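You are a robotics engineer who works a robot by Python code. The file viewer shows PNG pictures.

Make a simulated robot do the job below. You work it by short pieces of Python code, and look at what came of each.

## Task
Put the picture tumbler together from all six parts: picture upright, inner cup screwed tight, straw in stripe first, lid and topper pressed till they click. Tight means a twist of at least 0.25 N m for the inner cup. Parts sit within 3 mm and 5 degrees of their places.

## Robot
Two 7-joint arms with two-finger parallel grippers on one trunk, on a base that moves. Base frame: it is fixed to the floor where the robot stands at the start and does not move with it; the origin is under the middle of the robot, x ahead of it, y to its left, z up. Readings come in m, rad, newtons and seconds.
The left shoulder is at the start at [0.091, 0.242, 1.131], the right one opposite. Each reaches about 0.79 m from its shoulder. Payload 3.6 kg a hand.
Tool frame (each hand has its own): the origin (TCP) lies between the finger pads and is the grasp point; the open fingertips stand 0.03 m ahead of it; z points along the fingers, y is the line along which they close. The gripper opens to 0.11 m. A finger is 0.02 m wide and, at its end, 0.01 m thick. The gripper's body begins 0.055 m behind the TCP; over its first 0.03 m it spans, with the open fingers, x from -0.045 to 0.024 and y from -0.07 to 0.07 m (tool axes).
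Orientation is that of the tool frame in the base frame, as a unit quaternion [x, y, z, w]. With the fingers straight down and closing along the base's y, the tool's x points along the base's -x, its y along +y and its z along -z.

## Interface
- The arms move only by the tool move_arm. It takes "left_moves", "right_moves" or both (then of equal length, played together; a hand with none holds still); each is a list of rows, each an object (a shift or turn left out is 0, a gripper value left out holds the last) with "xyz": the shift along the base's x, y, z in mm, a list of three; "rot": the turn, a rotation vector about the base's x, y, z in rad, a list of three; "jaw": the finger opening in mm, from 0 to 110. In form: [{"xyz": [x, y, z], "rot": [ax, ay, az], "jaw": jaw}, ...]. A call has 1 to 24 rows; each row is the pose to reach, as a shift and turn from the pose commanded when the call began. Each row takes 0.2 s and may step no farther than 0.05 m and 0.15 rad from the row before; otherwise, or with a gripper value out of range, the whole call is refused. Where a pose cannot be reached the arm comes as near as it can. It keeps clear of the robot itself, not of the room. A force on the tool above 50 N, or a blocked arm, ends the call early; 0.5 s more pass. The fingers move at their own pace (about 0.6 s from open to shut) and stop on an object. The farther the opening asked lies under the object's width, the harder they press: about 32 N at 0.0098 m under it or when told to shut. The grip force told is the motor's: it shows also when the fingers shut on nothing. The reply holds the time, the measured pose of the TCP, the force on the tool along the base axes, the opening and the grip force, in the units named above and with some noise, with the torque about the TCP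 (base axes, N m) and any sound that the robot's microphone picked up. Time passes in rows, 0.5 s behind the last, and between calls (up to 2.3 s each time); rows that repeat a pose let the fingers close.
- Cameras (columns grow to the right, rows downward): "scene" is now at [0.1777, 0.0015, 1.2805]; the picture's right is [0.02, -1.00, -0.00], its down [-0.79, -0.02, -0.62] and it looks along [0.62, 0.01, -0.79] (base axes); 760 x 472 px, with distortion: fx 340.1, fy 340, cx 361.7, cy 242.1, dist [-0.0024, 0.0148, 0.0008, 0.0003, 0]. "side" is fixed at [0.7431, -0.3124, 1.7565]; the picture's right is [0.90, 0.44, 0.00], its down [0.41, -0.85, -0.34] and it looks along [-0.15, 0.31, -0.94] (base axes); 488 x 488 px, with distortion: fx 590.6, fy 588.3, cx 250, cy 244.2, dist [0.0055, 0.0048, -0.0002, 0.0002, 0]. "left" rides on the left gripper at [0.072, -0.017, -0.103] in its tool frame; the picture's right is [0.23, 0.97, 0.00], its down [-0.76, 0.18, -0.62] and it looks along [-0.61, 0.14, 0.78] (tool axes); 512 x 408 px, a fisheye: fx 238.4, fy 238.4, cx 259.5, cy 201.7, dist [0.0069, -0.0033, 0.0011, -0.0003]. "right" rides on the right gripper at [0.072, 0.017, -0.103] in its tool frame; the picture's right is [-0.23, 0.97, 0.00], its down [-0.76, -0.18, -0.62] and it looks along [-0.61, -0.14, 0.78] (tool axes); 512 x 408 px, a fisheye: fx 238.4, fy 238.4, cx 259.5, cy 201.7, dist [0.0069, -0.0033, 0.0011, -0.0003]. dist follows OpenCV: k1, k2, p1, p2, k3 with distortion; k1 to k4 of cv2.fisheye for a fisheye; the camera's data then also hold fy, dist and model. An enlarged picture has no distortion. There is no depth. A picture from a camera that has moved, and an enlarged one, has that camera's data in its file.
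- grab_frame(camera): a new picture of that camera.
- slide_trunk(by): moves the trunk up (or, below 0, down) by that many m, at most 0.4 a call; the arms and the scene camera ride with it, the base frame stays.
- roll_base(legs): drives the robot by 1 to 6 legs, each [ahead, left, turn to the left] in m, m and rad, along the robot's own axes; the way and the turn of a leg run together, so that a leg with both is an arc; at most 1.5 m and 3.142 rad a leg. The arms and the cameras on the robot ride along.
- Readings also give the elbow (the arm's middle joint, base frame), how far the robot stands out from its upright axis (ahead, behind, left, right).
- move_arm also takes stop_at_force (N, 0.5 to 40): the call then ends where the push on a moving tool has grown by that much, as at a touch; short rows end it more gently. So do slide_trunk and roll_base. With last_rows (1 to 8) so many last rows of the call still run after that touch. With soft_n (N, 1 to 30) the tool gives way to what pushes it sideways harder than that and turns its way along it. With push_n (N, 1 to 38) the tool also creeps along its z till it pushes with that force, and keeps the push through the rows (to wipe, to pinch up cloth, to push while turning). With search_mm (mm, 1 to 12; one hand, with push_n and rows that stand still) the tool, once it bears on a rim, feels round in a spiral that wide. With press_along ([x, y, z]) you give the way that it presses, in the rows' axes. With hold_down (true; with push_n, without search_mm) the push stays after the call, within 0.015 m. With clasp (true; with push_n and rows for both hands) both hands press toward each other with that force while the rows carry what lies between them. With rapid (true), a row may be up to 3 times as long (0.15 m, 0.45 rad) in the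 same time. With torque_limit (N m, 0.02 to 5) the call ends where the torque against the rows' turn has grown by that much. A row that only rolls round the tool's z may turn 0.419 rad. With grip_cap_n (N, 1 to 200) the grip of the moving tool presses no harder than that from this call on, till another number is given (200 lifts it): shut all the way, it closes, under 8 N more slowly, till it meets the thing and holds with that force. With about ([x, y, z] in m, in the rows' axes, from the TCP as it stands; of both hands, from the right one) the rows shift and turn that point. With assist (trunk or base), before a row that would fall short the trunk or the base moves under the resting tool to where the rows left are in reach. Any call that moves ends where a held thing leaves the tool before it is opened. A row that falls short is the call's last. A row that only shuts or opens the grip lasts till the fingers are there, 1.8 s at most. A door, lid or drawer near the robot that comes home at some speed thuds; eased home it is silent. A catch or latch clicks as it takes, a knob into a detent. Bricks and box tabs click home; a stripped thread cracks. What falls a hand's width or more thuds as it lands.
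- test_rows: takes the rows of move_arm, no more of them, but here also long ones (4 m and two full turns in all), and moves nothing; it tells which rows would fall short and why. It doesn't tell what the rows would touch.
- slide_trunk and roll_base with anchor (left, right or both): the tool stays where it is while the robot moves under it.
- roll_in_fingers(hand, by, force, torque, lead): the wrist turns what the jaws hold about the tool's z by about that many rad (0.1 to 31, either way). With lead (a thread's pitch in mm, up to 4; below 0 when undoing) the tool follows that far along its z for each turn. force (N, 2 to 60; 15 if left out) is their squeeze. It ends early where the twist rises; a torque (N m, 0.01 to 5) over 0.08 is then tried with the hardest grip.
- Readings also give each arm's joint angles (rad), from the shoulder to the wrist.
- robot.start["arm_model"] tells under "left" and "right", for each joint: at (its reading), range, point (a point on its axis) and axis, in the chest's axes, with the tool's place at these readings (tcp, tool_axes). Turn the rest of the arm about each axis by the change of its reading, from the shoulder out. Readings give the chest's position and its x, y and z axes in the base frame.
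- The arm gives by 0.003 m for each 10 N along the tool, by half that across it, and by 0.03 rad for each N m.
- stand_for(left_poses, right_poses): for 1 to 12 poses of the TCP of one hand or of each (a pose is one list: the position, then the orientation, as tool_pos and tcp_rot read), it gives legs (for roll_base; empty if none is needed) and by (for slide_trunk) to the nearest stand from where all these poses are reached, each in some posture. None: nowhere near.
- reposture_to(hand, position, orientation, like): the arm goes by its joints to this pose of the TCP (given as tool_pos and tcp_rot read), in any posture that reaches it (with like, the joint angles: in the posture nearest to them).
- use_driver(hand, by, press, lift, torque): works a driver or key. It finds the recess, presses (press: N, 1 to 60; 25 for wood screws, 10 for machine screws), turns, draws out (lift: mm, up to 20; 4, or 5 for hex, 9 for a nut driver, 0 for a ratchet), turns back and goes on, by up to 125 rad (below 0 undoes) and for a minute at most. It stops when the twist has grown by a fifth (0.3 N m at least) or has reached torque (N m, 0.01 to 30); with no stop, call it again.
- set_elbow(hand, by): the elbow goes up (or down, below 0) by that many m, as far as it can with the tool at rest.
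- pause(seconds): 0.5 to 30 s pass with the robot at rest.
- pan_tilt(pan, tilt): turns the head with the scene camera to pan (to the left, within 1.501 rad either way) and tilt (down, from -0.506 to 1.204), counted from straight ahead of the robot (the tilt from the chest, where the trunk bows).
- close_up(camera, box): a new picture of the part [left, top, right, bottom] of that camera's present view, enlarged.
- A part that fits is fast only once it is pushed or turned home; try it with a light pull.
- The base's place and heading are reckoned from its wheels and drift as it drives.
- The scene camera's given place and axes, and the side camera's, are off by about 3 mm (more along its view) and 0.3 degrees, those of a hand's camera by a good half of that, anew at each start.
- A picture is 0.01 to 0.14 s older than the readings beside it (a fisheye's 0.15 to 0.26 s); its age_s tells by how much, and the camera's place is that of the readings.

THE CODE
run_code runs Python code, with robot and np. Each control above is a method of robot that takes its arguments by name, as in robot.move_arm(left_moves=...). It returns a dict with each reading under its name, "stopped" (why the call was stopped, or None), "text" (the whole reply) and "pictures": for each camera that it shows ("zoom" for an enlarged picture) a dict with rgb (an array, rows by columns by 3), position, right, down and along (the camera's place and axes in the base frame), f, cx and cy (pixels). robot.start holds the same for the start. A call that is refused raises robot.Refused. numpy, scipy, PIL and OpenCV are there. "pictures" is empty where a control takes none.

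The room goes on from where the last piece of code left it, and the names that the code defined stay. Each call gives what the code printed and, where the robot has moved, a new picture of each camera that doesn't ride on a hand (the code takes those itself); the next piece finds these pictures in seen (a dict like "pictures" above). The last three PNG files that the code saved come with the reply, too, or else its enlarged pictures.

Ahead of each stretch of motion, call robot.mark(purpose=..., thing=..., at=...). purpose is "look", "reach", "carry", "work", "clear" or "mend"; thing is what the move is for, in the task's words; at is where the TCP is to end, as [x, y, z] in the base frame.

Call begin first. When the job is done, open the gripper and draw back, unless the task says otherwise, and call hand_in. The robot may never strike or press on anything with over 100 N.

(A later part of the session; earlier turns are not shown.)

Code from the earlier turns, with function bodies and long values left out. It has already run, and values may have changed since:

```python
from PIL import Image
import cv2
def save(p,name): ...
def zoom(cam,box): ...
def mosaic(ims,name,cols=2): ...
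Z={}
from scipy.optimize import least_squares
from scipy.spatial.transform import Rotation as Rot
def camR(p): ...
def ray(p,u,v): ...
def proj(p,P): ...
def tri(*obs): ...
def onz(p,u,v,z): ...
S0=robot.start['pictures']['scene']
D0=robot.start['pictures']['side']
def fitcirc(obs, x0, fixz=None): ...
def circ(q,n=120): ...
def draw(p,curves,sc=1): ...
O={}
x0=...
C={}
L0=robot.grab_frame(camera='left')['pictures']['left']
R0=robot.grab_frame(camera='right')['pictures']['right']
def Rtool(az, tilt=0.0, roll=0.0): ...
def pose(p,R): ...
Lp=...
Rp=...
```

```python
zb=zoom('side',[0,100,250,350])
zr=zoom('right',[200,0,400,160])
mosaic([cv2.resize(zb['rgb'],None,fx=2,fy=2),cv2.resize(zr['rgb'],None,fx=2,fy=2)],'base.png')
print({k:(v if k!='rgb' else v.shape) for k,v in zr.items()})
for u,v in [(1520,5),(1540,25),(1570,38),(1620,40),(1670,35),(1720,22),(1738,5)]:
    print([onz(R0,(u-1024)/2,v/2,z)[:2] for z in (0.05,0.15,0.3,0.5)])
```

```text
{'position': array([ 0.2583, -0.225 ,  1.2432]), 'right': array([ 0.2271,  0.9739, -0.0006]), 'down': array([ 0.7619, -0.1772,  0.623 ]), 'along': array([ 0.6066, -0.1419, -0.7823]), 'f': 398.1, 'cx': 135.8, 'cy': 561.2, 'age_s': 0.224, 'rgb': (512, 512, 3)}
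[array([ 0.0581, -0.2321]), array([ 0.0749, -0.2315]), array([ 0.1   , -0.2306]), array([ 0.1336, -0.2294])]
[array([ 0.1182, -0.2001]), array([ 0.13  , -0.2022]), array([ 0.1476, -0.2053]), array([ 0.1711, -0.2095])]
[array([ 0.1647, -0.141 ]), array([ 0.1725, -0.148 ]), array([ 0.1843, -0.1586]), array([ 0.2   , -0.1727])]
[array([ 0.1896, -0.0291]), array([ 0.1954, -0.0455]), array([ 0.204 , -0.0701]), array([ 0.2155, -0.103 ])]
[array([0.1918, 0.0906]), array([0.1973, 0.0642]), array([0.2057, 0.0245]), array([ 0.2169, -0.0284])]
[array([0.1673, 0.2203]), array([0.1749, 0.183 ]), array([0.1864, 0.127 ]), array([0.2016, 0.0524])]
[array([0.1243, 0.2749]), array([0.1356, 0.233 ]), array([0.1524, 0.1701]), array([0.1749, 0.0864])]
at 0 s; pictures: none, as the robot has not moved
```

View /workdir/runs/start0/base.png

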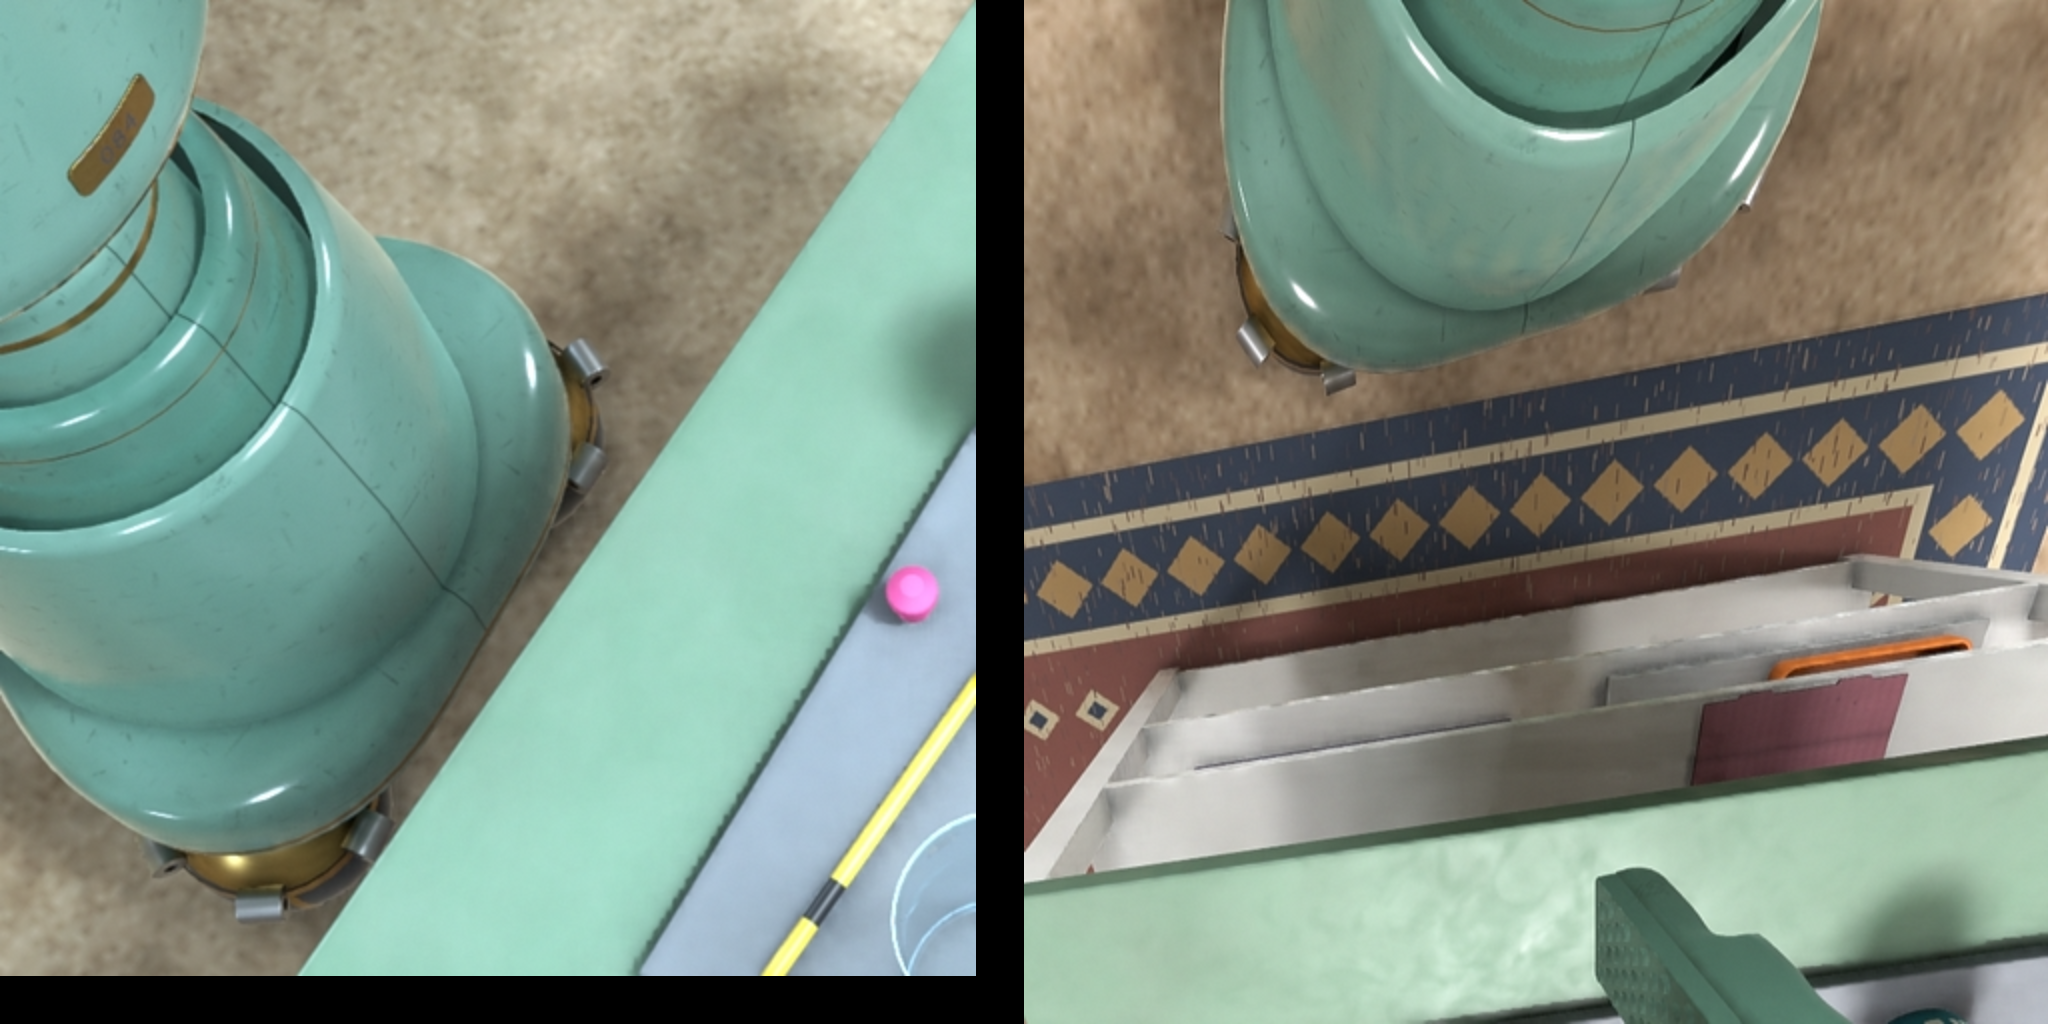

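```python
AM=robot.start['arm_model']
def rodr(a,t):
    K=np.array([[0,-a[2],a[1]],[a[2],0,-a[0]],[-a[1],a[0],0]]);return np.eye(3)+np.sin(t)*K+(1-np.cos(t))*K@K
ARM={h:dict(at=np.array(m['at']),rng=np.array(m['range']),pt=np.array(m['point']),ax=np.array(m['axis'])/np.linalg.norm(m['axis'],axis=1)[:,None],tcp=np.array(m['tcp']),R=Rot.from_matrix(np.array(m['tool_axes']).T).as_matrix()) for h,m in AM.items()}
def fk(h,q,ch):
    m=ARM[h];R=ch[1].copy();t=ch[0].copy();P=[];A=[]
    for i in range(7):
        p=R@m['pt'][i]+t;a=R@m['ax'][i];P.append(p);A.append(a)
        Q=rodr(a,q[i]-m['at'][i]);R=Q@R;t=Q@(t-p)+p
    return R@m['tcp']+t,R@m['R'],np.array(P),np.array(A)
def chest(r): return np.array(r['chest position']),Rot.from_matrix(np.array(r['chest axes']).T).as_matrix()
ch0=chest(robot.start)
for h in ('left','right'):
    o=fk(h,robot.start[h+'_joint angles'],ch0);print(o[0],o[2][3],o[2][5])
def ik(h,q,ch,p,R,it=40,mg=0.03):
    m=ARM[h];q=np.array(q,float);lo,hi=m['rng'][:,0]+mg,m['rng'][:,1]-mg;R=R.as_matrix()
    for k in range(it):
        x,Rr,P,A=fk(h,q,ch)
        e=np.r_[p-x,0.3*Rot.from_matrix(R@Rr.T).as_rotvec()]
        J=np.vstack([np.cross(A,x-P).T,0.3*A.T])
        g=np.clip(0.5-(q-lo),0,None)-np.clip(0.5-(hi-q),0,None)
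        free=np.ones(7,bool)
        for _ in range(3):
            Jf=J*free;Ji=Jf.T@np.linalg.inv(Jf@Jf.T+2e-4*np.eye(6))
            dq=Ji@e+((np.eye(7)-Ji@Jf)@(0.15*g*free) if k<4 else 0)
            bad=((q+dq<lo)|(q+dq>hi))&free
            if not bad.any():break
            free&=~bad
        dq*=min(1,0.2/(np.abs(dq).max()+1e-9));q=np.clip(q+dq,lo,hi)
        if k>=4 and np.linalg.norm(e)<2e-4:break
    return q,np.linalg.norm(e)
def chest_at(x,y,th,dz=0):
    Q=Rot.from_euler('z',th).as_matrix();return Q@ch0[0]+[x,y,dz],Q@ch0[1]
def simpath(h,q,ch,wps,verbose=True):
    x,R,_,_=fk(h,q,ch);R=Rot.from_matrix(R);worst=0
    for name,p,Rn in wps:
        p=np.array(p,float);rv=(Rn*R.inv()).as_rotvec();n=int(max(np.linalg.norm(p-x)/0.04,np.linalg.norm(rv)/0.14))+1;em=0
        for s in np.linspace(0,1,n+1)[1:]:
            q,e=ik(h,q,ch,x+(p-x)*s,Rot.from_rotvec(rv*s)*R);em=max(em,e)
        x,R=p,Rn;P=fk(h,q,ch)[2];worst=max(worst,em)
        if verbose:print(f'{name:10s} err {em*1000:5.1f}/{e*1000:5.1f} q',np.round(q,2),'elb',np.round(P[3],2),'reach %.3f'%np.linalg.norm(P[5]-P[1]))
    return q,worst
ch=chest_at(.2,-.11,-.12)
sx,sy=.685,-.17
simpath('left',robot.start['left_joint angles'],ch,[('slv',[.628,.094,.965],Rtool(-10)),('up',[.628,.094,1.1],Rtool(-10)),('over',[sx,sy,1.14],Rtool(-30)),('in_up',[.768,.123,1.06],Rtool(0)),('in',[.768,.123,.995],Rtool(0)),('up',[.74,.08,1.15],Rtool(0)),('over',[sx,sy,1.18],Rtool(0)),('down',[sx,sy,1.0],Rtool(0)),('t',[sx,sy,1.0],Rtool(-90)),('t',[sx,sy,1.0],Rtool(-180)),('t',[sx,sy,1.0],Rtool(-270)),('t',[sx,sy,1.0],Rtool(-180)),('t',[sx,sy,1.06],Rtool(-60)),('lid',[.79,.018,.85],Rtool(-60)),('lidt',[.79,.018,.85],Rtool(-60,20)),('top',[.579,-.035,.85],Rtool(-30))])
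simpath('right',robot.start['right_joint angles'],ch,[('pre',[.6,-.28,.95],Rtool(45,60)),('hold',[sx,sy,.89],Rtool(45,70))])
simpath('right',robot.start['right_joint angles'],ch,[('pre0',[.55,-.35,1.05],Rtool(-60,0)),('pre',[.65,-.3,.95],Rtool(70,60,180)),('hold',[sx,sy,.89],Rtool(70,80,180)),('back',[.65,-.28,.95],Rtool(70,70,180)),('sup',[.62,-.1,1.06],Rtool(82,0,180)),('straw',[.627,-.01,.84],Rtool(82,0,180)),('sup',[.6,-.05,1.1],Rtool(70,45,180)),('sover',[.67,-.19,1.22],Rtool(60,90,180)),('sin',[.67,-.19,1.03],Rtool(60,90,180))]);
```

```text
[0.5213 0.1626 1.1601] [0.3338 0.372  1.2794] [0.5209 0.1628 1.3501]
[ 0.3317 -0.2433  1.1405] [ 0.2529 -0.4965  1.2149] [ 0.3318 -0.2431  1.3305]
slv        err   0.1/  0.0 q [ 1.99  1.09 -1.73  2.25  2.26 -1.86  1.69] elb [0.52 0.36 1.16] reach 0.311
up         err   0.1/  0.1 q [ 2.39  1.02 -1.74  2.1   2.76 -2.13  1.77] elb [0.5  0.35 1.24] reach 0.348
over       err   0.1/  0.1 q [ 2.26  0.14 -1.6   1.34  2.76 -2.12  1.55] elb [0.6  0.1  1.28] reach 0.507
in_up      err   0.1/  0.0 q [ 2.11  0.87 -1.69  1.58  2.52 -2.12  1.56] elb [0.55 0.31 1.2 ] reach 0.464
in         err   0.0/  0.0 q [ 1.96  0.91 -1.67  1.64  2.34 -1.98  1.5 ] elb [0.56 0.32 1.17] reach 0.452
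up         err   0.1/  0.1 q [ 2.35  0.75 -1.75  1.54  2.81 -2.26  1.74] elb [0.55 0.28 1.26] reach 0.472
over       err   6.2/  6.2 q [ 2.2   0.11 -1.39  1.25  2.83 -2.42  2.28] elb [0.6  0.09 1.26] reach 0.521
down       err   0.1/  0.0 q [ 1.78  0.18 -1.39  1.55  2.34 -2.18  2.25] elb [0.63 0.11 1.14] reach 0.470
t          err   0.0/  0.0 q [ 1.64  0.15 -1.22  1.55  2.37 -2.44  0.84] elb [0.63 0.1  1.1 ] reach 0.470
t          err   0.0/  0.0 q [ 1.64  0.15 -1.21  1.55  2.37 -2.45 -0.72] elb [0.63 0.1  1.1 ] reach 0.470
t          err   0.0/  0.0 q [ 1.64  0.15 -1.21  1.55  2.37 -2.45 -2.29] elb [0.63 0.1  1.1 ] reach 0.470
t          err   0.0/  0.0 q [ 1.9   0.2  -1.54  1.55  2.35 -1.99 -1.01] elb [0.63 0.11 1.17] reach 0.470
t          err   0.0/  0.0 q [ 2.26  0.15 -1.83  1.49  2.61 -1.74  0.85] elb [0.6  0.11 1.27] reach 0.481
lid        err   0.0/  0.0 q [ 1.78  0.57 -1.88  1.44  2.06 -1.51  0.37] elb [0.61 0.23 1.12] reach 0.490
lidt       err   0.0/  0.0 q [ 1.68  0.79 -1.76  1.64  1.82 -1.14  0.24] elb [0.58 0.29 1.1 ] reach 0.452
top        err   0.0/  0.0 q [ 1.87  0.58 -2.02  2.24  1.8  -1.44  1.68] elb [0.61 0.23 1.15] reach 0.315
pre        err  39.8/ 11.5 q [ 1.12  1.17 -1.25  2.47 -2.64  0.72 -2.72] elb [ 0.35 -0.65  1.05] reach 0.254
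hold       err  13.1/ 13.1 q [ 0.78  0.62 -1.03  2.07 -2.83  0.69 -2.95] elb [ 0.4  -0.54  0.91] reach 0.358
pre0       err   0.0/  0.0 q [ 1.88  0.89 -1.28  2.26 -2.1   2.28 -1.62] elb [ 0.45 -0.61  1.16] reach 0.309
pre        err   0.0/  0.0 q [ 0.83  0.96 -0.7   2.08 -1.72  1.07 -0.92] elb [ 0.36 -0.62  0.99] reach 0.356
hold       err   0.0/  0.0 q [ 0.66  0.52 -0.77  1.82 -1.67  0.76 -1.16] elb [ 0.39 -0.51  0.89] reach 0.416
back       err   0.0/  0.0 q [ 0.7   0.89 -0.63  2.07 -1.61  0.93 -1.02] elb [ 0.35 -0.61  0.96] reach 0.358
sup        err   0.0/  0.0 q [ 1.99  0.04 -1.43  1.6  -2.07  2.12 -0.68] elb [ 0.57 -0.38  1.2 ] reach 0.459
straw      err   0.0/  0.0 q [ 1.55 -0.26 -1.67  1.28 -2.31  1.78 -0.55] elb [ 0.56 -0.29  1.06] reach 0.517
sup        err   0.0/  0.0 q [ 1.6   0.18 -1.05  2.05 -2.34  1.64 -0.04] elb [ 0.56 -0.43  1.09] reach 0.361
sover      err   0.0/  0.0 q [ 1.18  0.45 -0.48  2.19 -2.23  1.1  -0.13] elb [ 0.5  -0.51  0.99] reach 0.326
sin        err   0.0/  0.0 q [ 0.65  0.54 -0.57  2.18 -2.07  0.71 -0.54] elb [ 0.38 -0.52  0.89] reach 0.330
at 0 s; pictures: none, as the robot has not moved
```

```python
for b in [(.19,-.10,-.09),(.195,-.08,-.15)]:
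    ch=chest_at(*b);print(b)
    q,_=simpath('left',robot.start['left_joint angles'],ch,[('slv',[.628,.094,.965],Rtool(-20)),('up',[.628,.094,1.1],Rtool(-20)),('over',[sx,sy,1.14],Rtool(-45)),('in_up',[.768,.123,1.06],Rtool(-20)),('in',[.768,.123,.995],Rtool(-20)),('up',[.74,.08,1.15],Rtool(-20)),('over',[sx,sy,1.17],Rtool(-40)),('down',[sx,sy,1.0],Rtool(30)),('t',[sx,sy,1.0],Rtool(-90)),('t',[sx,sy,1.0],Rtool(-180)),('t',[sx,sy,1.0],Rtool(-270)),('t',[sx,sy,1.06],Rtool(-240)),('lid',[.78,.03,.9],Rtool(-60,57,180)),('lidt',[.78,.03,.845],Rtool(-60,57,180)),('lidup',[.75,0,1.05],Rtool(-60,57,180)),('lidon',[.677,-.157,1.02],Rtool(-70,57,180)),('off',[.63,-.08,1.06],Rtool(-60,40,180)),('top',[.579,-.035,.85],Rtool(-30,0,180)),('topon',[sx,sy,1.1],Rtool(-30,0,180))])
    simpath('right',robot.start['right_joint angles'],ch,[('pre',[.64,-.28,.93],Rtool(65,70,180)),('hold',[sx,sy,.89],Rtool(65,75,180)),('back',[.64,-.27,.95],Rtool(65,70,180)),('sup',[.56,-.15,1.06],Rtool(82,0,180)),('straw',[.627,-.01,.84],Rtool(82,0,180)),('sup',[.58,-.05,1.1],Rtool(70,45,180)),('sover',[.68,-.19,1.22],Rtool(75,90,180)),('sin',[.68,-.19,1.03],Rtool(75,90,180))]);
```

```text
(0.19, -0.1, -0.09)
slv        err   0.1/  0.0 q [ 1.92  1.   -1.66  2.18  2.26 -1.89  1.53] elb [0.52 0.36 1.16] reach 0.329
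up         err   0.1/  0.1 q [ 2.31  0.94 -1.68  2.04  2.74 -2.13  1.59] elb [0.5  0.35 1.24] reach 0.365
over       err   0.1/  0.1 q [ 2.21  0.05 -1.54  1.21  2.74 -2.2   1.29] elb [0.58 0.09 1.26] reach 0.527
in_up      err   0.1/  0.0 q [ 2.02  0.78 -1.57  1.49  2.51 -2.2   1.24] elb [0.55 0.31 1.19] reach 0.481
in         err   0.0/  0.0 q [ 1.86  0.81 -1.53  1.55  2.33 -2.06  1.18] elb [0.55 0.32 1.15] reach 0.469
up         err   0.1/  0.1 q [ 2.27  0.66 -1.66  1.45  2.8  -2.32  1.42] elb [0.55 0.28 1.25] reach 0.488
over       err   0.1/  0.1 q [ 2.25  0.02 -1.51  1.12  2.83 -2.31  1.41] elb [0.58 0.08 1.28] reach 0.539
down       err   0.1/  0.0 q [ 2.03  0.1  -1.73  1.43  2.4  -1.79  2.47] elb [0.61 0.11 1.21] reach 0.491
t          err   0.0/  0.0 q [ 1.71  0.08 -1.29  1.43  2.32 -2.32  0.7 ] elb [0.61 0.1  1.12] reach 0.491
t          err   0.0/  0.0 q [ 1.65  0.06 -1.21  1.43  2.33 -2.44 -0.79] elb [0.61 0.1  1.1 ] reach 0.491
t          err   0.0/  0.0 q [ 1.64  0.06 -1.21  1.43  2.33 -2.44 -2.36] elb [0.61 0.1  1.1 ] reach 0.491
t          err   0.0/  0.0 q [ 1.9   0.08 -1.35  1.37  2.49 -2.29 -1.95] elb [0.61 0.1  1.18] reach 0.502
lid        err   8.7/  0.2 q [ 2.13  0.81 -2.52  1.8   0.93  0.2  -2.55] elb [0.54 0.33 1.19] reach 0.419
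lidt       err   0.1/  0.1 q [ 1.86  0.84 -2.33  1.7   0.8   0.16 -2.55] elb [0.55 0.33 1.13] reach 0.439
lidup      err   0.2/  0.1 q [ 2.57  0.82 -2.53  2.02 -0.52  0.16 -0.81] elb [0.49 0.33 1.28] reach 0.369
lidon      err   0.1/  0.1 q [ 2.46  0.39 -2.4   2.1  -0.31 -0.21 -0.65] elb [0.55 0.21 1.3 ] reach 0.349
off        err   0.2/  0.2 q [ 2.86  0.44 -2.5   2.31  1.8  -0.24 -2.42] elb [0.47 0.24 1.38] reach 0.297
top        err   0.1/  0.0 q [ 2.18  0.3  -2.35  2.16  1.85 -0.97 -1.63] elb [0.59 0.18 1.23] reach 0.336
topon      err   0.1/  0.1 q [ 2.33  0.05 -1.85  1.3   2.75 -1.83 -1.85] elb [0.57 0.1  1.29] reach 0.513
pre        err   0.0/  0.0 q [ 0.92  1.13 -1.05  2.11 -1.31  0.5  -1.  ] elb [ 0.35 -0.63  1.02] reach 0.347
hold       err   0.0/  0.0 q [ 1.    0.75 -1.23  1.9  -1.6   0.33 -0.74] elb [ 0.42 -0.56  0.97] reach 0.398
back       err   0.0/  0.0 q [ 1.01  1.14 -1.09  2.15 -1.38  0.49 -0.86] elb [ 0.36 -0.63  1.03] reach 0.337
sup        err   0.0/  0.0 q [ 2.11  0.3  -1.51  1.97 -1.84  1.94 -0.46] elb [ 0.54 -0.44  1.23] reach 0.380
straw      err   0.0/  0.0 q [ 1.67 -0.2  -1.79  1.32 -2.11  1.62 -0.47] elb [ 0.56 -0.29  1.09] reach 0.511
sup        err   0.0/  0.0 q [ 1.75  0.31 -1.18  2.13 -2.19  1.45  0.12] elb [ 0.56 -0.45  1.13] reach 0.341
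sover      err   0.0/  0.0 q [ 1.28  0.61 -0.59  1.96 -1.55  0.94 -0.58] elb [ 0.49 -0.54  1.03] reach 0.383
sin        err   0.0/  0.0 q [ 0.79  0.61 -0.61  1.95 -1.44  0.85 -1.11] elb [ 0.41 -0.53  0.92] reach 0.386
(0.195, -0.08, -0.15)
slv        err   0.1/  0.0 q [ 1.95  1.04 -1.69  2.25  2.26 -1.87  1.6 ] elb [0.54 0.37 1.16] reach 0.312
up         err   0.1/  0.1 q [ 2.36  0.97 -1.71  2.1   2.76 -2.11  1.66] elb [0.52 0.36 1.24] reach 0.350
over       err   0.1/  0.1 q [ 2.22  0.08 -1.56  1.25  2.75 -2.18  1.34] elb [0.6  0.1  1.27] reach 0.521
in_up      err   0.1/  0.0 q [ 2.06  0.85 -1.61  1.58  2.52 -2.17  1.31] elb [0.57 0.33 1.19] reach 0.463
in         err   0.0/  0.0 q [ 1.9   0.88 -1.58  1.65  2.34 -2.03  1.24] elb [0.57 0.33 1.16] reach 0.451
up         err   0.1/  0.1 q [ 2.31  0.72 -1.7   1.53  2.81 -2.29  1.47] elb [0.56 0.3  1.26] reach 0.473
over       err   0.1/  0.1 q [ 2.25  0.05 -1.52  1.16  2.83 -2.3   1.47] elb [0.59 0.09 1.28] reach 0.533
down       err   0.1/  0.0 q [ 2.04  0.13 -1.74  1.47  2.41 -1.77  2.52] elb [0.62 0.11 1.21] reach 0.485
t          err   0.0/  0.0 q [ 1.71  0.11 -1.3   1.47  2.33 -2.3   0.75] elb [0.63 0.11 1.12] reach 0.485
t          err   0.0/  0.0 q [ 1.64  0.09 -1.21  1.47  2.34 -2.44 -0.73] elb [0.63 0.1  1.1 ] reach 0.485
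t          err   0.0/  0.0 q [ 1.64  0.09 -1.21  1.47  2.34 -2.45 -2.29] elb [0.63 0.1  1.1 ] reach 0.485
t          err   0.0/  0.0 q [ 1.9   0.11 -1.35  1.4   2.5  -2.29 -1.88] elb [0.63 0.1  1.18] reach 0.496
lid        err   0.1/  0.1 q [ 2.12  0.9  -2.49  1.88  1.32  0.11 -2.93] elb [0.56 0.35 1.18] reach 0.401
lidt       err   0.2/  0.1 q [ 1.79  0.95 -2.22  1.79  1.05  0.05 -2.79] elb [0.56 0.35 1.12] reach 0.421
lidup      err   0.2/  0.0 q [ 2.42  1.01 -2.28  2.1   1.77 -0.34 -2.93] elb [0.52 0.37 1.23] reach 0.350
lidon      err   0.1/  0.0 q [ 2.06  0.65 -1.93  2.15  1.04 -0.52 -2.08] elb [0.6  0.27 1.2 ] reach 0.338
off        err   0.1/  0.1 q [ 2.5   0.73 -2.06  2.35  1.66 -0.8  -2.09] elb [0.54 0.3  1.29] reach 0.285
top        err   0.1/  0.0 q [ 2.08  0.4  -2.23  2.19  1.81 -1.14 -1.48] elb [0.62 0.2  1.2 ] reach 0.327
topon      err   0.1/  0.1 q [ 2.32  0.09 -1.82  1.34  2.73 -1.85 -1.76] elb [0.59 0.1  1.29] reach 0.507
pre        err   0.0/  0.0 q [ 0.92  1.08 -1.01  2.06 -1.29  0.6  -1.1 ] elb [ 0.33 -0.61  1.01] reach 0.361
hold       err   0.0/  0.0 q [ 0.97  0.71 -1.17  1.86 -1.51  0.42 -0.91] elb [ 0.4  -0.54  0.96] reach 0.407
back       err   0.0/  0.0 q [ 0.99  1.08 -1.04  2.1  -1.35  0.59 -0.97] elb [ 0.34 -0.61  1.02] reach 0.351
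sup        err   0.0/  0.0 q [ 2.11  0.29 -1.51  1.97 -1.84  1.94 -0.52] elb [ 0.53 -0.44  1.23] reach 0.380
straw      err   0.0/  0.0 q [ 1.66 -0.22 -1.79  1.34 -2.11  1.62 -0.5 ] elb [ 0.56 -0.28  1.09] reach 0.507
sup        err   0.0/  0.0 q [ 1.73  0.3  -1.16  2.13 -2.16  1.45  0.06] elb [ 0.54 -0.45  1.13] reach 0.342
sover      err   0.0/  0.0 q [ 1.28  0.55 -0.58  1.91 -1.53  1.01 -0.66] elb [ 0.48 -0.52  1.02] reach 0.395
sin        err   0.0/  0.0 q [ 0.81  0.56 -0.6   1.9  -1.44  0.94 -1.17] elb [ 0.4  -0.51  0.92] reach 0.397
at 0 s; pictures: none, as the robot has not moved
```

```python
def zfront(p,u,v,c,r):
    o,d=ray(p,u,v);a=d[:2]@d[:2];w=o[:2]-np.array(c[:2]);b=w@d[:2];cc=w@w-r*r
    t=(-b-np.sqrt(b*b-a*cc))/a;return (o+t*d)[2]
def tang(p,u,v,c):
    o,d=ray(p,u,v);w=np.array(c[:2])-o[:2];t=w@d[:2]/(d[:2]@d[:2]);P=o+t*d
    return round(float((d[0]*(P[1]-c[1])-d[1]*(P[0]-c[0]))/np.linalg.norm(d[:2])),4),round(float(P[2]),4)
ci=[.7675,.1212]
print('collar r',tang(Z['s_in'],178,290,ci),tang(Z['s_in'],578,240,ci),'body',tang(Z['s_in'],240,420,ci),tang(Z['s_in'],562,420,ci),tang(Z['s_inb'],292,300,ci),tang(Z['s_inb'],518,290,ci))
print('collar bottom',zfront(Z['s_in'],385,393,ci,.0385))
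cl=[.7895,.0169]
print('lid r',tang(Z['s_lid'],118,240,cl),tang(Z['s_lid'],494,240,cl),'z',zfront(Z['s_lid'],305,320,cl,.0361),zfront(Z['s_lid'],305,333,cl,.0378),zfront(Z['s_lid'],305,371,cl,.0378))
print('hole',tang(Z['s_lid'],274,204,cl),tang(Z['s_lid'],337,204,cl),tang(Z['s_lid'],284,213,cl),tang(Z['s_lid'],327,213,cl))
ct=onz(Z['s_top'],358,232,.8407)
print('topper',[tang(Z['s_top'],u,v,ct) for u,v in [(289,268),(421,268),(306,330),(393,330),(328,232),(388,232)]],zfront(Z['s_top'],348,371,ct,.0072),zfront(Z['s_top'],352,326,ct,.0105),zfront(Z['s_top'],353,305,ct,.0105))
cs=[.6849,-.1702]
print('shell outer',tang(Z['s_sh'],125,380,cs),tang(Z['s_sh'],597,380,cs),tang(Z['s_shb'],225,70,cs),tang(Z['s_shb'],532,100,cs), 'bottom',zfront(Z['s_shb'],375,281,cs,.0385))
cv_=[.6281,.0934]
print('sleeve',tang(Z['s_slv'],200,370,cv_),tang(Z['s_slv'],563,370,cv_),tang(Z['s_slvb'],218,240,cv_),tang(Z['s_slvb'],544,230,cv_),zfront(Z['s_slvb'],385,401,cv_,.0337))
Z['l_slv']=zoom('left',[165,100,245,180]);Z['l_sh']=zoom('left',[35,105,125,195]);Z['l_str']=zoom('left',[75,60,185,140]);Z['l_lid']=zoom('left',[140,155,205,220])
mosaic([draw(Z[k],[circ(C[c],40) for c in C]) for k in ['l_slv','l_sh','l_str','l_lid']],'m1.png')
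```

```text
collar r (0.0382, 0.9684) (-0.0378, 0.971) body (0.0313, 0.941) (-0.0313, 0.9345) (0.0309, 0.8768) (-0.0312, 0.8725)
collar bottom 0.9643283873608117
lid r (0.0378, 0.8247) (-0.0381, 0.8245) z 0.8310775770348366 0.8292915276918861 0.8200678279413696
hole (0.0063, 0.8316) (-0.0063, 0.8316) (0.0043, 0.8294) (-0.0043, 0.8294)
topper [(0.011, 0.8307), (-0.011, 0.8335), (0.0074, 0.815), (-0.0074, 0.8169), (0.005, 0.8401), (-0.0049, 0.8414)] 0.8134412251743695 0.8289851412798237 0.834285397933974
shell outer (0.0372, 0.9374) (-0.0387, 0.9548) (0.0372, 0.8398) (-0.0388, 0.8524) bottom 0.8112970583620154
sleeve (0.0337, 0.9114) (-0.0337, 0.9013) (0.0334, 0.8341) (-0.0341, 0.8251) 0.812591523787448
at 0 s; pictures: m1.png
```

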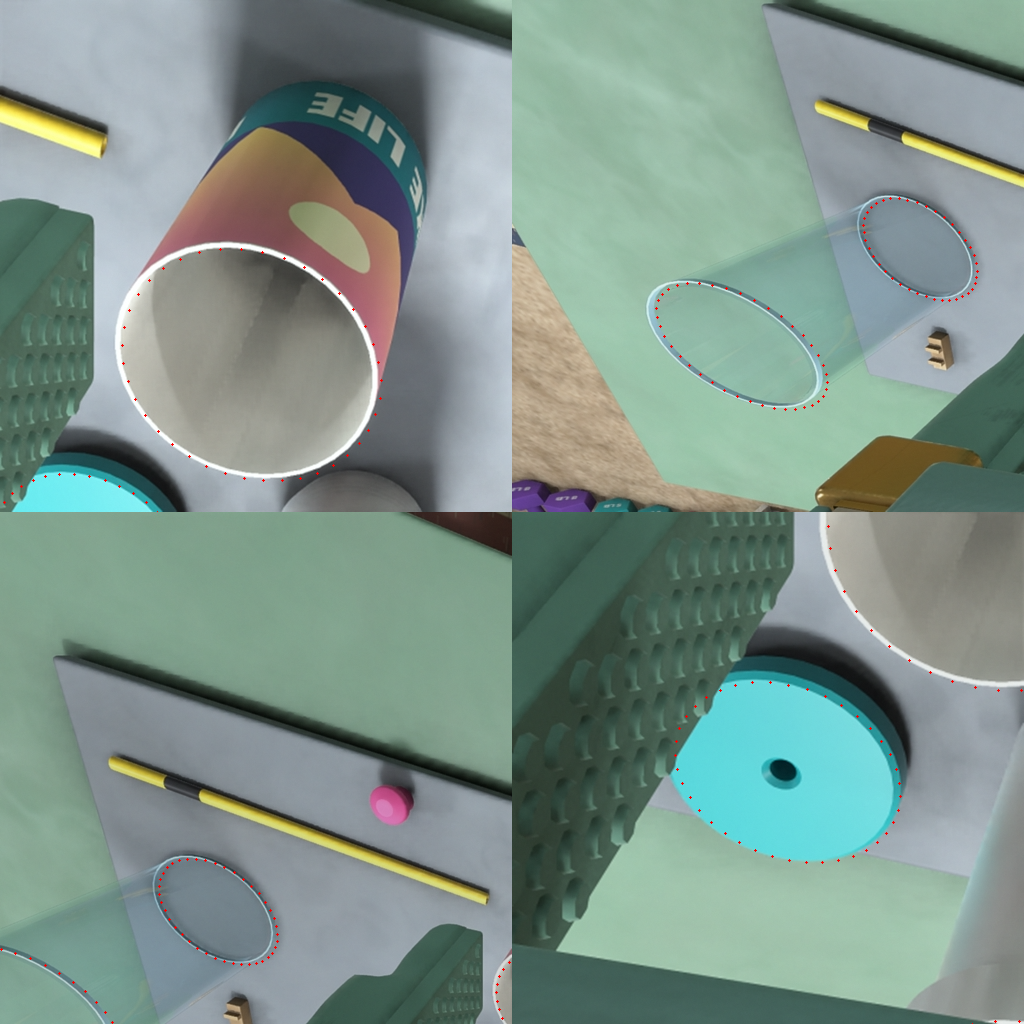

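```python
robot.mark(purpose='reach',thing='picture sleeve and tumbler shell',at=[0.73,0.015,1.159])
r=robot.roll_base(legs=[[0.2,-0.09,-0.09]])
print(r['text'])
```

```text
time_s: 3.7
left_tool_pos: [0.7259, 0.0193, 1.1618]
left_tcp_rot: [0.043, 0.999, 0.0, 0.001]
left_ft_force: [0.3, 0.3, -0.2]
left_moment: [-0.01, 0.01, -0.01]
left_grip_width: 0.1102
left_grip_force: 0.0
left_joint angles: [2.311, 0.503, -1.716, 1.4, 2.813, -2.22, 1.7]
left_elbow: [0.5652, 0.2376, 1.2768]
right_tool_pos: [0.504, -0.3685, 1.1426]
right_tcp_rot: [0.044, 0.999, -0.001, 0.0]
right_ft_force: [0.4, -0.3, -0.4]
right_moment: [-0.03, -0.01, -0.01]
right_grip_width: 0.11
right_grip_force: 0.1
right_joint angles: [2.192, 1.03, -1.295, 2.22, -1.943, 2.482, -2.78]
right_elbow: [0.4095, -0.612, 1.2169]
trunk travel left (down, up): [-0.248, 0.515]
robot x, y, heading: [0.1951, -0.1018, -0.086]
stands out: [0.573, 0.328, 0.437, 0.562]
chest position: [0.2556, -0.1025, 1.1382]
chest axes: [[0.9786, -0.0847, -0.1878], [0.0862, 0.9963, 0.0], [0.1871, -0.0162, 0.9822]]
head pan, tilt: [0.021, 0.906]
at 4 s; pictures: scene, side
```

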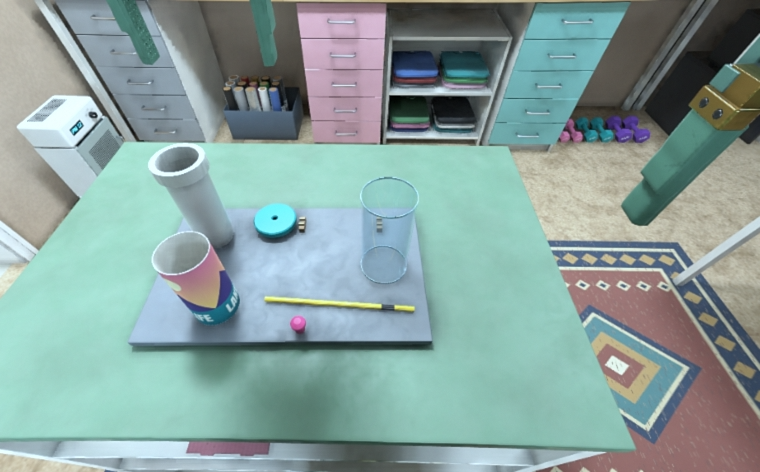

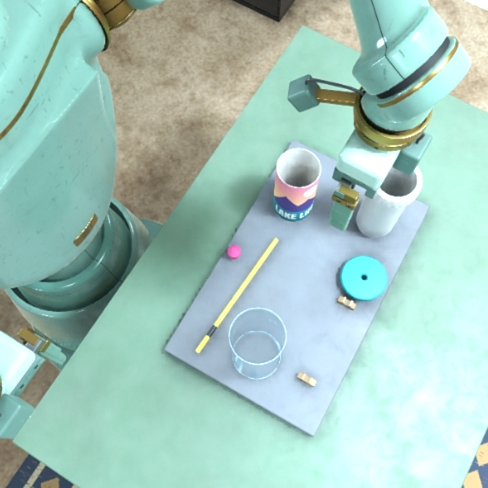

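```python
from scipy.ndimage import map_coordinates, gaussian_filter
ST=r
def frame(cam): return robot.grab_frame(camera=cam)['pictures'][cam]
def zoomat(cam,P,half,F=None):
    F=F or frame(cam);P=np.array(P,float);u,v=proj(F,P)[0];H,W=F['rgb'].shape[:2]
    d=np.linalg.norm(P-F['position']) if F.get('model')=='fisheye' else (P-F['position'])@F['along']
    s=F['f']*half/d
    return zoom(cam,[int(max(0,u-s)),int(max(0,v-s)),int(min(W,u+s+1)),int(min(H,v+s+1))])
def edgepts(p,q,w=8,sign=-1,n=90,arc=None,chan=None):
    # sign -1: brighter inside; +1 brighter outside; 0: any colour step
    im=gaussian_filter(p['rgb'].astype(float),(0.8,0.8,0));uv=proj(p,circ(q,n));c=uv.mean(0);out=[]
    for i in range(n):
        if arc is not None and not arc(360*i/n):continue
        t=uv[(i+1)%n]-uv[i-1];nn=np.array([t[1],-t[0]]);nn/=np.linalg.norm(nn)
        if nn@(uv[i]-c)<0:nn=-nn
        s=np.arange(-w,w+.01,.25);X=uv[i]+s[:,None]*nn
        if X.min()<1 or X[:,0].max()>im.shape[1]-2 or X[:,1].max()>im.shape[0]-2:continue
        V=np.array([map_coordinates(im[...,k],[X[:,1],X[:,0]],order=1) for k in range(3)]).T
        G=gaussian_filter(np.gradient(V,axis=0),(2,0))
        g=np.linalg.norm(G,axis=1) if sign==0 else sign*(G@(np.ones(3)/3 if chan is None else np.array(chan)))
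        j=g.argmax()
        if g[j]>1.2 and 0<j<len(s)-1:out.append(X[j])
    return np.array(out)
def onzs(p,pts,z): return np.array([onz(p,u,v,z) for u,v in pts])
def fitrays(obs,q0,free=(0,1)):
    Rs=[(np.array(p['position']),np.array([ray(p,u,v)[1] for u,v in pts])) for p,pts in obs];q0=np.array(q0,float);free=list(free)
    def res(x):
        q=q0.copy();q[free]=x
        return np.concatenate([np.linalg.norm((o+d*((q[2]-o[2])/d[:,2])[:,None])[:,:2]-q[:2],axis=1)-q[3] for o,d in Rs])*1000
    s=least_squares(res,q0[free],loss='soft_l1',f_scale=0.3,x_scale=1e-3);s=least_squares(res,s.x,loss='cauchy',f_scale=0.2,x_scale=1e-3);q=q0.copy();q[free]=s.x;return q,round(float(np.median(np.abs(s.fun))),2)
def autofit(p,q,free=(0,1),ws=(20,8,4),**k):
    for w in ws:
        pts=edgepts(p,q,w,**k);q,e=fitrays([(p,pts)],q,free if w<=8 else (0,1))
    return q,e,pts
ims=[];V1={}
for k,hf in [('slv',.045),('sh',.048),('in_out',.045),('lid',.045)]:
    z=zoomat('scene',C[k][:3],hf);q,e,pts=autofit(z,C[k],free=(0,1,3));V1[k]=(z,pts);print(k,q,e,len(pts));ims.append(draw(z,[circ(q,40)]))
    for zz,_ in O[k]:
        q,e,pts=autofit(zz,C[k],free=(0,1,3));print('   before',q,e,len(pts))
mosaic(ims,'m2.png')
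L1=frame('left');R1=frame('right')
mosaic([draw(L1,[circ(C[k],30) for k in C],2),draw(R1,[circ(C[k],30) for k in C],2)],'m3.png')
```

```text
slv [0.627  0.0962 0.9481 0.0339] 0.05 90
   before [0.6281 0.0935 0.9481 0.0339] 0.05 90
   before [0.6282 0.0957 0.9481 0.0341] 0.05 90
sh [ 0.6845 -0.1681  0.9721  0.0384] 0.03 90
   before [ 0.6852 -0.1706  0.9721  0.0383] 0.04 90
   before [ 0.6852 -0.1695  0.9721  0.0386] 0.05 90
in_out [0.7666 0.1243 0.9838 0.0371] 0.04 87
   before [0.7674 0.1213 0.9838 0.037 ] 0.03 88
   before [0.768  0.1238 0.9838 0.0373] 0.03 82
lid [0.7887 0.0201 0.831  0.0361] 0.04 68
   before [0.7871 0.0169 0.831  0.0378] 0.04 47
   before [0.7899 0.0192 0.831  0.0362] 0.03 90
at 4 s; pictures: m2.png
```

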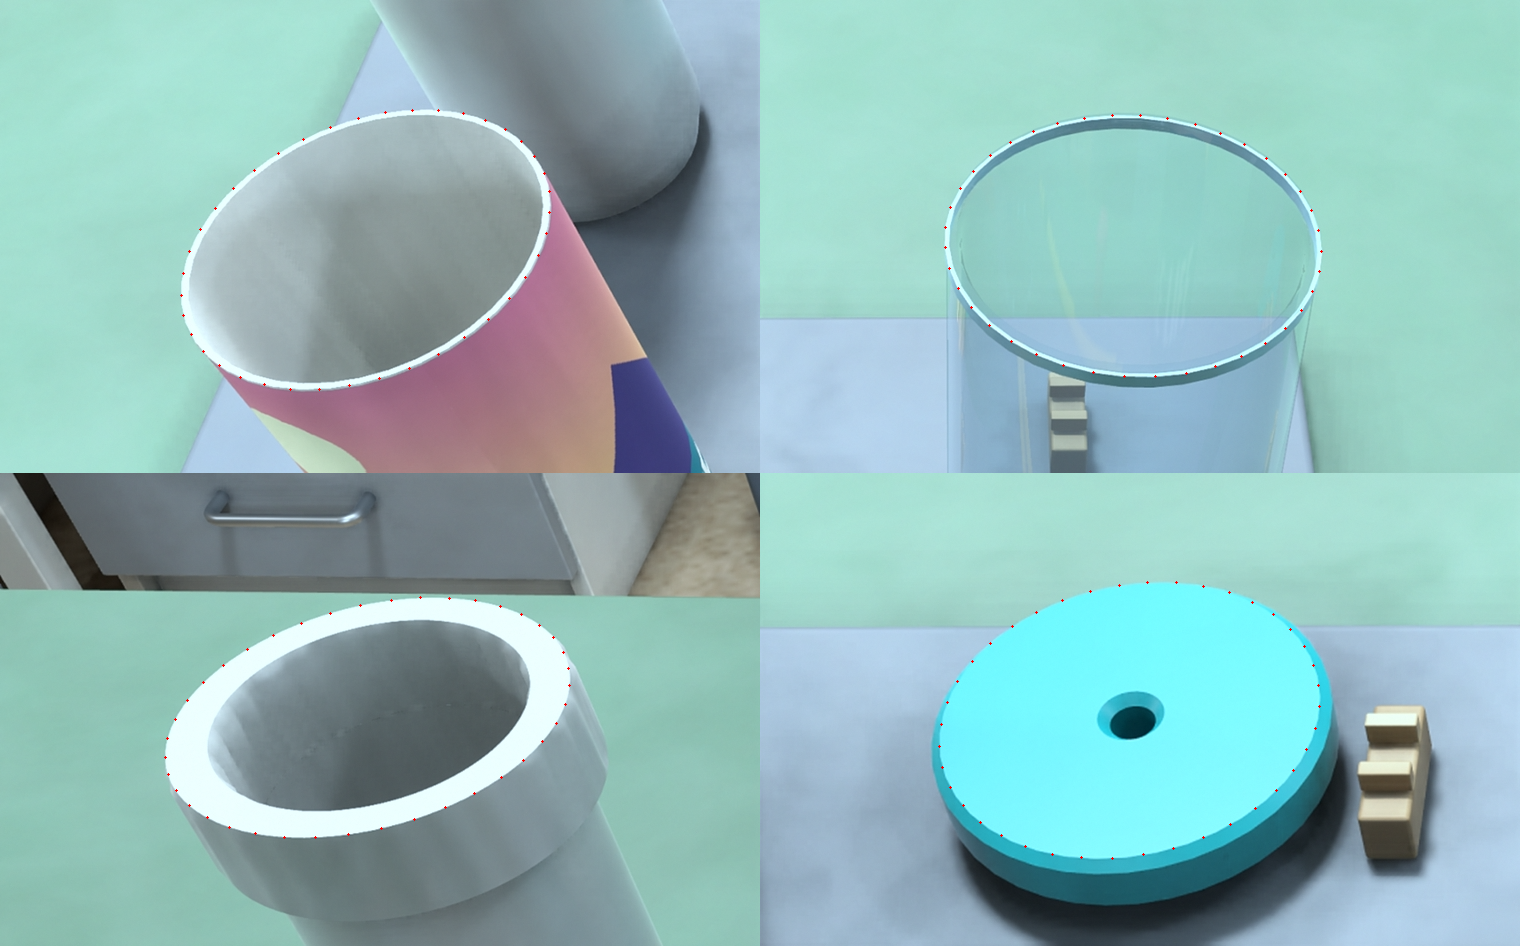

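```python
zh=zoom('side',[270,10,488,240])
pL=np.array(ST['left_tool_pos']);RL=Rot.from_quat(ST['left_tcp_rot'])
def box(x0,x1,y0,y1,z0,z1,n=12):
    P=[]
    for a in (x0,x1):
        for b in (y0,y1): P+= [[a,b,t] for t in np.linspace(z0,z1,n)]
        for c in (z0,z1): P+= [[a,t,c] for t in np.linspace(y0,y1,n)]
    for b in (y0,y1):
        for c in (z0,z1): P+= [[t,b,c] for t in np.linspace(x0,x1,n)]
    return np.array(P)
cur=[RL.apply(box(-.045,.024,-.07,.07,-.085,-.055))+pL,RL.apply([[0,0,-t] for t in np.arange(0,.2,.01)])+pL,RL.apply([[.072,-.017,-.103]])+pL]
Image.fromarray(draw(zh,cur,2)).save('h.png')
for zt in (-.08,-.1,-.12,-.14):
    print(zt,[RL.inv().apply(onz(seen['side'],u,v,pL[2]-zt)-pL)[:2] for u,v in [(432,137),(413,175),(289,97),(310,74),(318,105)]])
for i in range(4): print(frame('left')['position'],frame('scene')['position'])
```

```text
-0.08 [array([-0.0474,  0.021 ]), array([-0.0494, -0.0267]), array([ 0.0973, -0.0109]), array([0.0924, 0.0245]), array([ 0.0674, -0.0041])]
-0.1 [array([-0.0474,  0.0074]), array([-0.0493, -0.0384]), array([ 0.0917, -0.0232]), array([0.087 , 0.0108]), array([ 0.0629, -0.0167])]
-0.12 [array([-0.0474, -0.0062]), array([-0.0492, -0.0502]), array([ 0.0861, -0.0356]), array([ 0.0816, -0.0029]), array([ 0.0585, -0.0294])]
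-0.14 [array([-0.0474, -0.0198]), array([-0.0491, -0.0619]), array([ 0.0805, -0.0479]), array([ 0.0762, -0.0167]), array([ 0.0541, -0.042 ])]
[0.6523 0.0083 1.2652] [ 0.3589 -0.1102  1.2844]
[0.6523 0.0083 1.2652] [ 0.3589 -0.1102  1.2844]
[0.6523 0.0083 1.2652] [ 0.3589 -0.1102  1.2844]
[0.6523 0.0083 1.2652] [ 0.3589 -0.1102  1.2844]
at 4 s; pictures: h.png
```

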